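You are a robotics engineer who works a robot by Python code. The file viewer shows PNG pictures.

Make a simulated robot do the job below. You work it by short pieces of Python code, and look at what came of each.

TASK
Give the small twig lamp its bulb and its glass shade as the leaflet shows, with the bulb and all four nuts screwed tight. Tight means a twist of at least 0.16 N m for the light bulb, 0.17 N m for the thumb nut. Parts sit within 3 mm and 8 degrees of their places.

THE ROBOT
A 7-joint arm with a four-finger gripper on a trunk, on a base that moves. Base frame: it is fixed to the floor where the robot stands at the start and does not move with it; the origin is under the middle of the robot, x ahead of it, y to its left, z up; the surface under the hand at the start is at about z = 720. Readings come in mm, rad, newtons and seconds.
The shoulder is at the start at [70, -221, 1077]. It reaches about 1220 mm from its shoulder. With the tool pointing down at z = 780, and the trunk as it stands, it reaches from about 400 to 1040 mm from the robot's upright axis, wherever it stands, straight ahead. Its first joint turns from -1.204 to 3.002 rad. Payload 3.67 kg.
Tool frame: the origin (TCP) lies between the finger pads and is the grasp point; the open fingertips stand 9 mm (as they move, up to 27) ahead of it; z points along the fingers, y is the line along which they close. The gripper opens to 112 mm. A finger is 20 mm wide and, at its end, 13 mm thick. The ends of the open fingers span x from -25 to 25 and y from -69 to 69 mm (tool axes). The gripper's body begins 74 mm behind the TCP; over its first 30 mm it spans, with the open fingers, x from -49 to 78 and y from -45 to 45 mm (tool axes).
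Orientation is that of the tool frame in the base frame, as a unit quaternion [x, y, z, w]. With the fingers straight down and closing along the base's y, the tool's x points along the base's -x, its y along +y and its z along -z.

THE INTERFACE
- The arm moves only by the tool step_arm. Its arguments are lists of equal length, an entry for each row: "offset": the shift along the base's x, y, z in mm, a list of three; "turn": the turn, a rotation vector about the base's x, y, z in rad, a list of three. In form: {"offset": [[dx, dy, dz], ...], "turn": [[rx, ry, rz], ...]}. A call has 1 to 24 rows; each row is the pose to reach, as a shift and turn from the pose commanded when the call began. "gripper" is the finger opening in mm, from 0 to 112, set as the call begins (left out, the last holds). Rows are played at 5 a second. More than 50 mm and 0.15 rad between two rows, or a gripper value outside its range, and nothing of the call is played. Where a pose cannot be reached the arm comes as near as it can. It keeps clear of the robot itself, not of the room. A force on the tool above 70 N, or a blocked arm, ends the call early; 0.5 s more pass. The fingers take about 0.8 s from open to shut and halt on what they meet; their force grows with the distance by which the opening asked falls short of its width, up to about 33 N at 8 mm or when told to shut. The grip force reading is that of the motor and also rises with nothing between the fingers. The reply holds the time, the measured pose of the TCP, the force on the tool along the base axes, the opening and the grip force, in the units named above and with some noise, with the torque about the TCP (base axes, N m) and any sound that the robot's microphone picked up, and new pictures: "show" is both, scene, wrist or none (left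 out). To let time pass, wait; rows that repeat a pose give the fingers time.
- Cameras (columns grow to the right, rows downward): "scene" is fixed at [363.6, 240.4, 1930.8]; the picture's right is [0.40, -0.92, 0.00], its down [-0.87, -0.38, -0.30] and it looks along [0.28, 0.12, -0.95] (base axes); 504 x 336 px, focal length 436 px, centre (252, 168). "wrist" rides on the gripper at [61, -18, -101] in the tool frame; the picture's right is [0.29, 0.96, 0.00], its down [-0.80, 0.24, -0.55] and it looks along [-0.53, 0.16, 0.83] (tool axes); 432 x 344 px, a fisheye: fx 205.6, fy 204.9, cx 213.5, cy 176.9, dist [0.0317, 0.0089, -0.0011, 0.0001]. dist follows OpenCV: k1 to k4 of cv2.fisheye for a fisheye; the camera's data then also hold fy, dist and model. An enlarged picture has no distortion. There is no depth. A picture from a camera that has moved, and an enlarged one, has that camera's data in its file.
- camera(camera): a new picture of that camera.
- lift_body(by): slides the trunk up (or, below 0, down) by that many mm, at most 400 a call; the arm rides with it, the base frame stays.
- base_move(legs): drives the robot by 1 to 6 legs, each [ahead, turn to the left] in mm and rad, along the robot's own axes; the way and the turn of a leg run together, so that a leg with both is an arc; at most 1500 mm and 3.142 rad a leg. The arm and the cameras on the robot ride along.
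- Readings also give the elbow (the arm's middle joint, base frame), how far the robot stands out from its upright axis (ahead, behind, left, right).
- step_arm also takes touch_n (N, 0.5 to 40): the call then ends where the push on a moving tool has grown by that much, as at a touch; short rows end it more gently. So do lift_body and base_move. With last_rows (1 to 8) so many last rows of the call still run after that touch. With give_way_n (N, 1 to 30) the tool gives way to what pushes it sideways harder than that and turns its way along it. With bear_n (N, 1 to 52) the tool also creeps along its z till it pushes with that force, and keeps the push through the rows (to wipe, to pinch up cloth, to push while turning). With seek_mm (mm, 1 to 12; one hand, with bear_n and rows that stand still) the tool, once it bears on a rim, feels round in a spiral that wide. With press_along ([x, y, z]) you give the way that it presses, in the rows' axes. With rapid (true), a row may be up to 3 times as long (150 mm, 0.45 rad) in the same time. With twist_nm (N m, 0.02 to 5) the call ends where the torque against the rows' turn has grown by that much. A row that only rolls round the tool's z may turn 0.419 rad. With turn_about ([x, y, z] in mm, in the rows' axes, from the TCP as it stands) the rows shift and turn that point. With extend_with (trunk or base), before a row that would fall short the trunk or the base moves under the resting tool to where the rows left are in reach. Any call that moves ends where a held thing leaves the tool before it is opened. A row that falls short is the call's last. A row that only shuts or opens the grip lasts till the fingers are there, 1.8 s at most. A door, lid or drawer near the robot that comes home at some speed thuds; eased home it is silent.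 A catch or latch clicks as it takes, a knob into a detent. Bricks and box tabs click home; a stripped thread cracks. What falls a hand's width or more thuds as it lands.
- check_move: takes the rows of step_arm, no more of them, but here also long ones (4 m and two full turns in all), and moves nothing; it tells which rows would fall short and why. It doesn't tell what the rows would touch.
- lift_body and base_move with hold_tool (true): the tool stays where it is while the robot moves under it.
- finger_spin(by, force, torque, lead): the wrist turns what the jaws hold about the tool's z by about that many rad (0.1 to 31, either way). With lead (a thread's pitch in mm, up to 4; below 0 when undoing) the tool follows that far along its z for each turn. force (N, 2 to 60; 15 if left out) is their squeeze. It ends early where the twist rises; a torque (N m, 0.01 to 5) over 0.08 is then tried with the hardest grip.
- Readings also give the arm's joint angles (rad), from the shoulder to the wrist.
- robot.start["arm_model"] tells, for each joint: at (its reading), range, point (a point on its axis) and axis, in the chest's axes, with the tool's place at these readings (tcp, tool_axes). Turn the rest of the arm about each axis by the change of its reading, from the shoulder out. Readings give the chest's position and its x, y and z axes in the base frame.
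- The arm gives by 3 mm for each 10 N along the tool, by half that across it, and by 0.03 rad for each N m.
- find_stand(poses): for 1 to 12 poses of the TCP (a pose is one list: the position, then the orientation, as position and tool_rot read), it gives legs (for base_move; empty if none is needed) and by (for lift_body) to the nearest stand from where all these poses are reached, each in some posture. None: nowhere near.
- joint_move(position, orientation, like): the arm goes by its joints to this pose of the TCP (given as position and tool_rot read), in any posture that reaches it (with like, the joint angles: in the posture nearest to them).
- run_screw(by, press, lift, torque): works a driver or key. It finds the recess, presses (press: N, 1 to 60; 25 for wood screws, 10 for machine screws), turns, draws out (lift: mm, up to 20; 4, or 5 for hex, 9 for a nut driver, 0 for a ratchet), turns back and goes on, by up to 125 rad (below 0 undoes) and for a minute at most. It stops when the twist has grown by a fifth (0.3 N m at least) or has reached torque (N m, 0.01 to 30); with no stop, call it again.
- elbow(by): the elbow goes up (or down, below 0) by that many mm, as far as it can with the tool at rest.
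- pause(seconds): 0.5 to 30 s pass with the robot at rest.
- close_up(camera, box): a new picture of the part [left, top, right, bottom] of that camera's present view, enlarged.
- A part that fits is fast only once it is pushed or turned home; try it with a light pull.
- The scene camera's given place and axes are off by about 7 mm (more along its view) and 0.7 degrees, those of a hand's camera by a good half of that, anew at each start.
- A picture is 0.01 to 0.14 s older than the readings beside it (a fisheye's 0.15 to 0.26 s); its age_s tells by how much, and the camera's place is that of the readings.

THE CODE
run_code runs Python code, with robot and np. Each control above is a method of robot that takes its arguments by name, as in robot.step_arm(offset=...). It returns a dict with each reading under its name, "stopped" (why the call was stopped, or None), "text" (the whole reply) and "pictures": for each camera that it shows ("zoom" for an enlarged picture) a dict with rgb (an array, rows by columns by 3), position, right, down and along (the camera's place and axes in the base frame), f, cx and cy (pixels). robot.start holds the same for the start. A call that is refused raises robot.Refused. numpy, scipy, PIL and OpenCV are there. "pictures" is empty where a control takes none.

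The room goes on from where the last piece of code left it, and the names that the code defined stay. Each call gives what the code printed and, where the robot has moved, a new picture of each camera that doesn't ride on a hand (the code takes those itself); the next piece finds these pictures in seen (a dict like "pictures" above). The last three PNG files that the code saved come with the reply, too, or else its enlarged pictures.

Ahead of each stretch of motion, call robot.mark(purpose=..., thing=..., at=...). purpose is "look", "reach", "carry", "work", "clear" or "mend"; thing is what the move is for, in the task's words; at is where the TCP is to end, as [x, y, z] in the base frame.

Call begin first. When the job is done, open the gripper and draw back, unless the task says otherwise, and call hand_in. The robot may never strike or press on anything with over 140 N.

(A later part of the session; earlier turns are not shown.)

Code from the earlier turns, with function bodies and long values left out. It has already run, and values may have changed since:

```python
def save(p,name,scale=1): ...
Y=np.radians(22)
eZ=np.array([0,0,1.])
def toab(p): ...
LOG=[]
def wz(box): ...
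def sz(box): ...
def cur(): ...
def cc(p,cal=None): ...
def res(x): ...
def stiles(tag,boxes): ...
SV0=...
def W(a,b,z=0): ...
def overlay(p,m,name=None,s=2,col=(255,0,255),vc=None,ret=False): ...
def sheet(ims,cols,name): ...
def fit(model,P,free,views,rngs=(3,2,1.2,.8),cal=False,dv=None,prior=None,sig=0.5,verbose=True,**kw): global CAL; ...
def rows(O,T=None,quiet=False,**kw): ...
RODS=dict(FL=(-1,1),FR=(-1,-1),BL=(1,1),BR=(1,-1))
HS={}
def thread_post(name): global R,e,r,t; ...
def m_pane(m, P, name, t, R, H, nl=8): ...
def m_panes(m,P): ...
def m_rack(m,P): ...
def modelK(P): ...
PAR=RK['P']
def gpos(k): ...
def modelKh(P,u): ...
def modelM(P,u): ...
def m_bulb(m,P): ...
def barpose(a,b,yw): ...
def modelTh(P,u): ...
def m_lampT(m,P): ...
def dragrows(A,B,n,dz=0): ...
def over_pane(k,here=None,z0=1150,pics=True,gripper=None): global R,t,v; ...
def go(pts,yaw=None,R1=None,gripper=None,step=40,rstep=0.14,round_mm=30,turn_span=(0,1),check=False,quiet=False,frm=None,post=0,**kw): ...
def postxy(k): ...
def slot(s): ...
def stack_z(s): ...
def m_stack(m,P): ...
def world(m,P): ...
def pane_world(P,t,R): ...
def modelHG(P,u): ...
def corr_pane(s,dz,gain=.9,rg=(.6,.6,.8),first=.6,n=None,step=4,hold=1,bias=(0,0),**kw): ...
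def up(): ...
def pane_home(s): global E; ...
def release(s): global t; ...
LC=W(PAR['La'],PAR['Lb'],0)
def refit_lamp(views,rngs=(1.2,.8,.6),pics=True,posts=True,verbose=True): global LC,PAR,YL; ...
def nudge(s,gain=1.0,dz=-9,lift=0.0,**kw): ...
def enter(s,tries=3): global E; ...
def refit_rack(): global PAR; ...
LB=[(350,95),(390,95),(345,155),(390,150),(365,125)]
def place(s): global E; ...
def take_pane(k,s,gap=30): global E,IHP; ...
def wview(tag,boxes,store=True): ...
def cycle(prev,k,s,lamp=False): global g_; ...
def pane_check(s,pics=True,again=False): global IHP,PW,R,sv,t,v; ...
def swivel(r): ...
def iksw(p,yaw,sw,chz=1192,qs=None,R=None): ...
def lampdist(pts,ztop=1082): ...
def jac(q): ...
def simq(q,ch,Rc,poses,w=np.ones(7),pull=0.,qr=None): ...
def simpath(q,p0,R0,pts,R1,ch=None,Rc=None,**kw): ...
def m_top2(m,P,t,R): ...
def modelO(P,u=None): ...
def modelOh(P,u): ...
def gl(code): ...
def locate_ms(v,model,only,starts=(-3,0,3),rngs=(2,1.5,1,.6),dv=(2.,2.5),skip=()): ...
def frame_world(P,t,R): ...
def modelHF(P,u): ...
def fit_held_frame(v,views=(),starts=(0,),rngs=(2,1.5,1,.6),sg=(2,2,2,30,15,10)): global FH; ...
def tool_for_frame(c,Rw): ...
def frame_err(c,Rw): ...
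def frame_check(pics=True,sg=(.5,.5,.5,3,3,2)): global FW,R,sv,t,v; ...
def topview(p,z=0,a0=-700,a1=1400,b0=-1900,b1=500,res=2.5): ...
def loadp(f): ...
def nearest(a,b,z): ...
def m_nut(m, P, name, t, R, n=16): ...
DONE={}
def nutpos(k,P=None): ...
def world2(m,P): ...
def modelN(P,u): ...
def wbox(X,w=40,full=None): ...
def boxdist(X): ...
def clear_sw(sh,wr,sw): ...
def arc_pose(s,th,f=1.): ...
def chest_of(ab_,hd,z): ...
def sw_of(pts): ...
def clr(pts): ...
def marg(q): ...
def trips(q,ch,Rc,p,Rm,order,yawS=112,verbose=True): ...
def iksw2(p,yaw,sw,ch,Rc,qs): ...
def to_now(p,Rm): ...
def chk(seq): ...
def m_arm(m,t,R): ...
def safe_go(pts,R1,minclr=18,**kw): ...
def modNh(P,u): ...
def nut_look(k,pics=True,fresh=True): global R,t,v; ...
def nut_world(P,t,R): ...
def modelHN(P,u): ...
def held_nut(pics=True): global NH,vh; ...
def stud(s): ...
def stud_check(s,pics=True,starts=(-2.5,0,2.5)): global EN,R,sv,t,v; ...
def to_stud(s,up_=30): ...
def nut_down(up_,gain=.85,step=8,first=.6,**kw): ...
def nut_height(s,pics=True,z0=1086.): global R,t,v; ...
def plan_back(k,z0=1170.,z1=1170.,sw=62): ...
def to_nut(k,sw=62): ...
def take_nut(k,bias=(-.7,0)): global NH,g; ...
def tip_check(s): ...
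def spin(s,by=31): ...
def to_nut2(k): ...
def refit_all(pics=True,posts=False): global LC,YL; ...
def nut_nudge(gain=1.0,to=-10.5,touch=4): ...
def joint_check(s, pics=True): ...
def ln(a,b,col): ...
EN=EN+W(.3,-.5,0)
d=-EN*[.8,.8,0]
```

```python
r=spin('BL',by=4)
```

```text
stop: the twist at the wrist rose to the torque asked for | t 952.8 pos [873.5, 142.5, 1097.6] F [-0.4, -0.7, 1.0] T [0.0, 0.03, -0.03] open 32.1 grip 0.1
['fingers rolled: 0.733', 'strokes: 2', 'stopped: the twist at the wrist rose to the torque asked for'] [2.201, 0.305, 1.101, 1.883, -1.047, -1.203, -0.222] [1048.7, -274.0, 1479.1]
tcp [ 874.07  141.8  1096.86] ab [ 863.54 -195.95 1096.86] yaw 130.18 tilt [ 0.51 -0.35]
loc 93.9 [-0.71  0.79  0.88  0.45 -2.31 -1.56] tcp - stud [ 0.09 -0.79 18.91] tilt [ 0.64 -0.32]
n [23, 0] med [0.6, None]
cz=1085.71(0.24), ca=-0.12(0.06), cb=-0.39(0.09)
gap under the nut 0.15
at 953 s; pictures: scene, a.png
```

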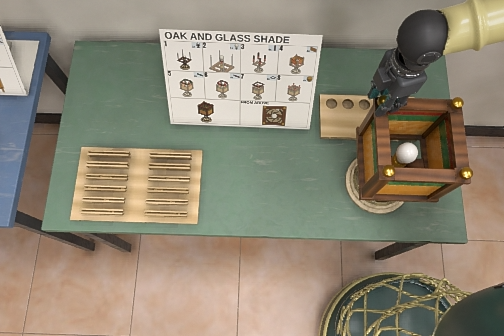

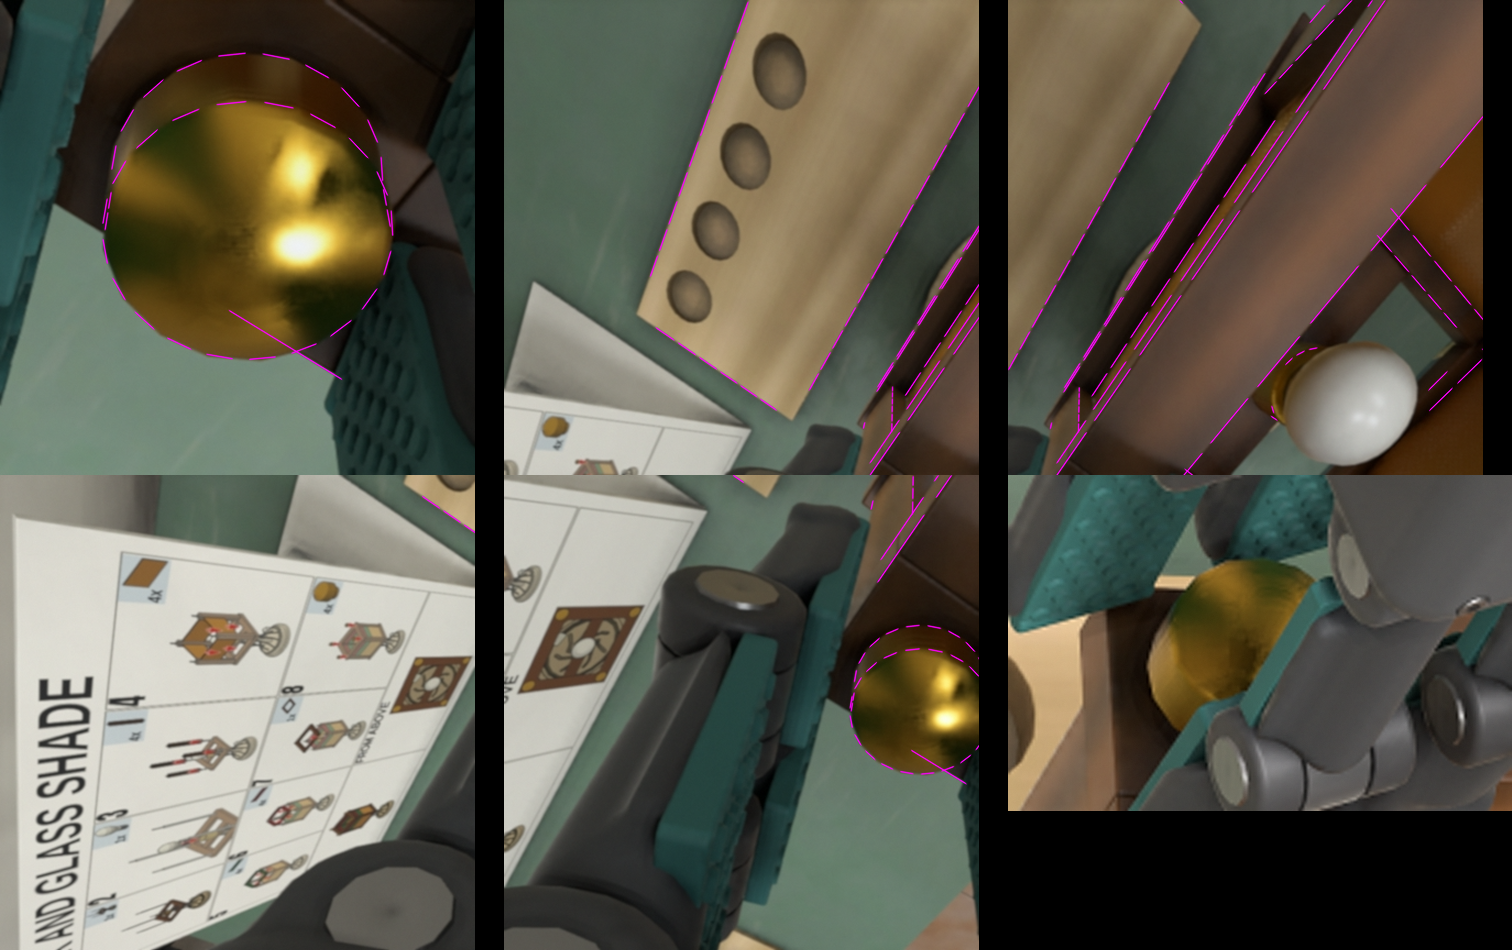

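```python
DONE['BL']=1085.6
t_,R_=cur();h=toab(t_);pe=W(900,-480,1225)
robot.mark(purpose='clear',thing='thumb nut',at=pe.tolist())
safe_go([W(h[0],h[1],1195),pe],R_,step=45,round_mm=45,gripper=80)
t,R=cur();HS.update(t=t,R=R)
refit_all(pics=False)
sv4=stiles('lamp4',LB+[(385,125)])
ky=[k+'dy' for k in RODS]
F_=fit(modelN,PAR,ky+[k+s for k in RODS for s in('da','db')],[sv4],rngs=(1.2,.8,.6),only=['pp'],prior={**{k:(PAR[k],40) for k in ky},**{k+s:(PAR[k+s],.3) for k in RODS for s in('da','db')}})
save(sz([345,85,485,215]),'a.png',3)
sheet([overlay(x,F_['m'][0],s=1.3,ret=True) for x in sv4['tiles'][:4]],2,'b.png')
pw=robot.camera(camera='wrist')['pictures']['wrist'];save(wz(wbox(LC+[0,0,980],170,pw)),'c.png',2)
```

```text
rows 10 forearm clearance 209 q end [ 2.45  0.88  1.07  2.11 -1.02 -1.51 -0.48] marg 0.41
stop: None | t 955.3 pos [1010.9, -109.8, 1225.5] F [-0.1, 0.8, -0.6] T [-0.01, -0.01, 0.0] open 79.6 grip 0.0
tcp [1012.25 -109.69 1226.31] ab [ 897.45 -480.9  1226.31] yaw 130.15 tilt [ 0.37 -0.13]
q [2.454, 0.883, 1.073, 2.114, -1.014, -1.513, -0.48] elbow [1083.3, -581.6, 1458.1]
clearance now 333
n [182] med [0.28]
Fa=0.11(0.09), Fb=-0.16(0.10), Fy=-4.93(1.29), La=782.75(0.07), Lb=-273.27(0.08), Lyaw=-7.25(0.79)
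n [55] med [0.05]
FLdy=39.72(9.91), FRdy=31.37(9.17), BLdy=-83.42(9.51), BRdy=22.15(17.68), FLda=-0.45(0.22), FLdb=-0.04(0.22), FRda=-0.06(0.18), FRdb=-0.28(0.26), BLda=0.04(0.26), BLdb=-0.14(0.18), BRda=0.19(0.29), BRdb=0.03(0.29)
at 955 s; pictures: scene, a.png, b.png, c.png
```

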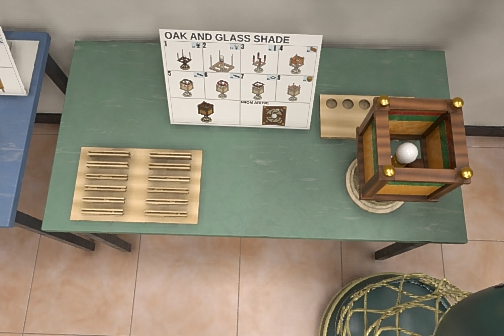

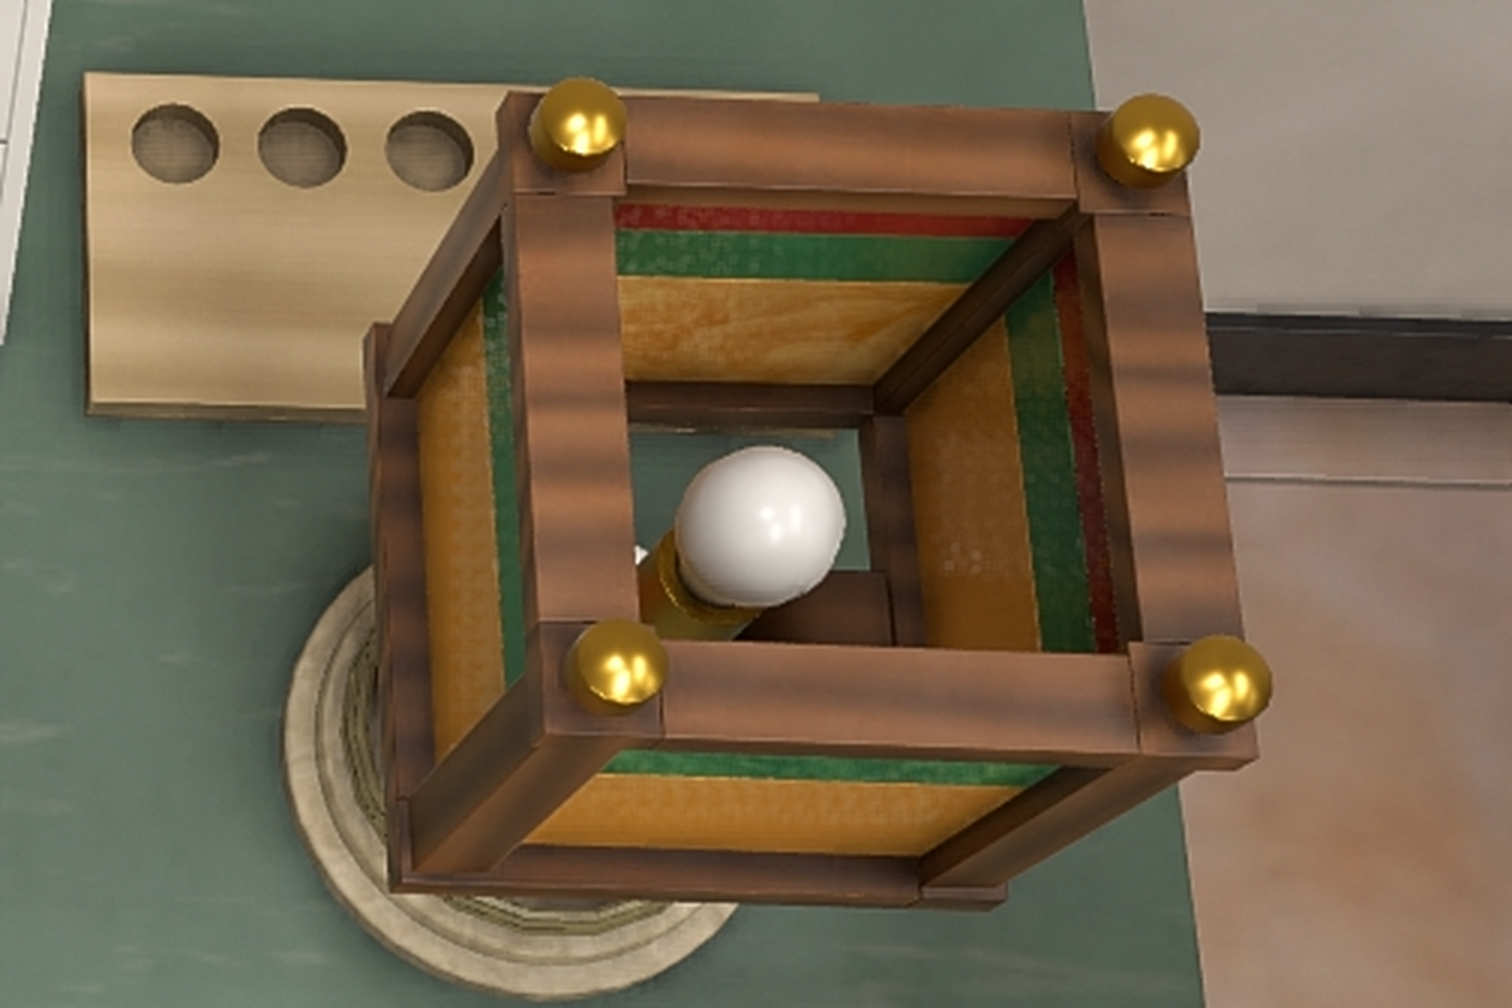

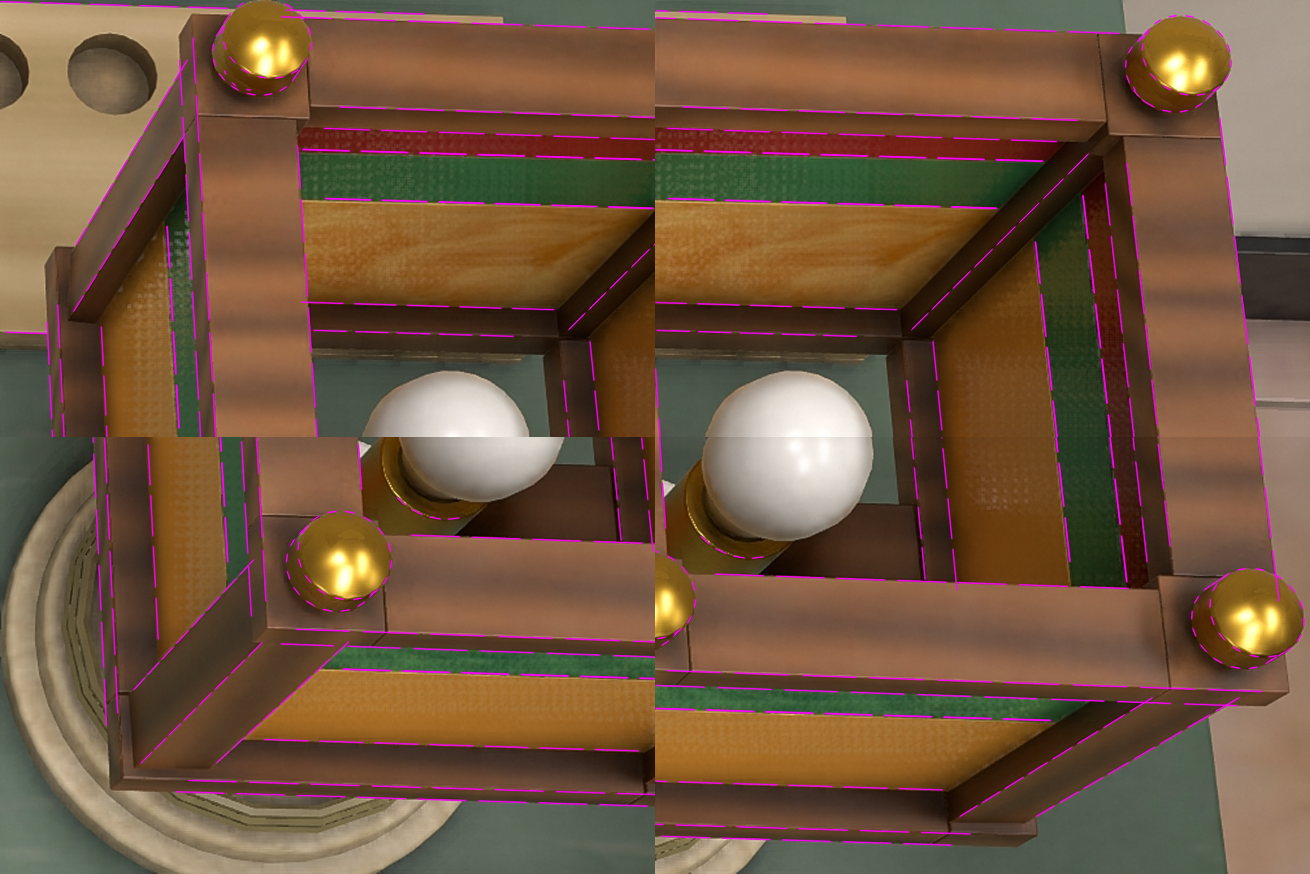

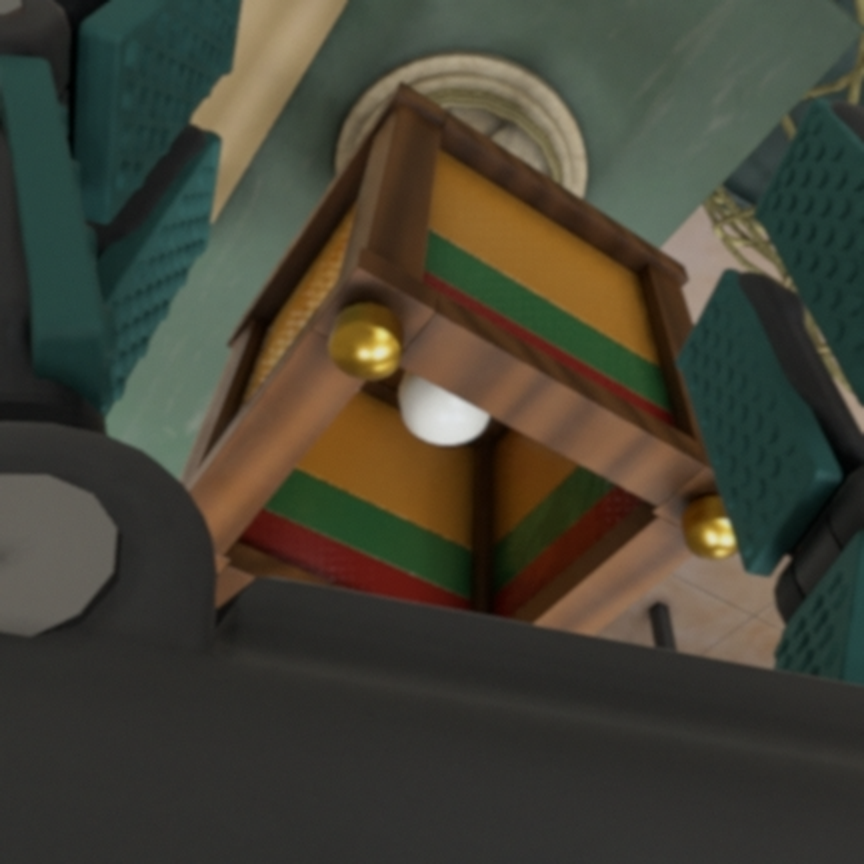

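```python
def modU(P,u):
    m=M();world2(m,P);c=W(P['La'],P['Lb'],0);Rl=Rz(Y+P['Lyaw']/1000)
    for k,(i,j) in RODS.items(): m_nut(m,P,'Z'+k,c+Rl@np.array([i*P['Ls'],j*P['Ls'],P['z'+k]]),np.eye(3),n=24)
    o=cc(SV0['full'])['position'];cb=c+[0,0,P['ub']];z=(o-cb)/np.linalg.norm(o-cb);x=np.cross(z,eZ);x/=np.linalg.norm(x);m.at('U',cb,np.stack([x,np.cross(z,x),z],1));m.circ((0,0,0),P['ur'],32)
    return m.done()
Q=dict(PAR);Q.update({'z'+k:1085.6 for k in RODS});Q.update(ub=PAR['Uz'],ur=PAR['Ur'])
F_=fit(modU,Q,['z'+k for k in RODS]+['ub','ur'],[sv4],rngs=(1.5,1,.6),only=['ZFLT','ZFRT','ZBLT','ZBRT','U'])
print('bulb centre after screwing',PAR['Uz'],'| frame top + nut height',PAR['Fz']+PAR['Nh'],'| lamp from its start',np.round([PAR['La']-PAR['Ua'],PAR['Lb']-PAR['Ub']],1))
print(LOG[-1][0]['opening'],toab(cur()[0]))
```

```text
n [79] med [0.69]
zFL=1086.13(0.27), zFR=1086.69(0.26), zBL=1086.07(0.26), zBR=1085.42(0.18), ub=976.66(2.95), ur=23.68(0.41)
bulb centre after screwing 976.6 | frame top + nut height 1085.562943719025 | lamp from its start [2.9 0.3]
79.6 [ 897.45 -480.9  1226.31]
at 955 s; pictures: none, as the robot has not moved
```

Request:
hand_in()

```text
Handed in.
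```

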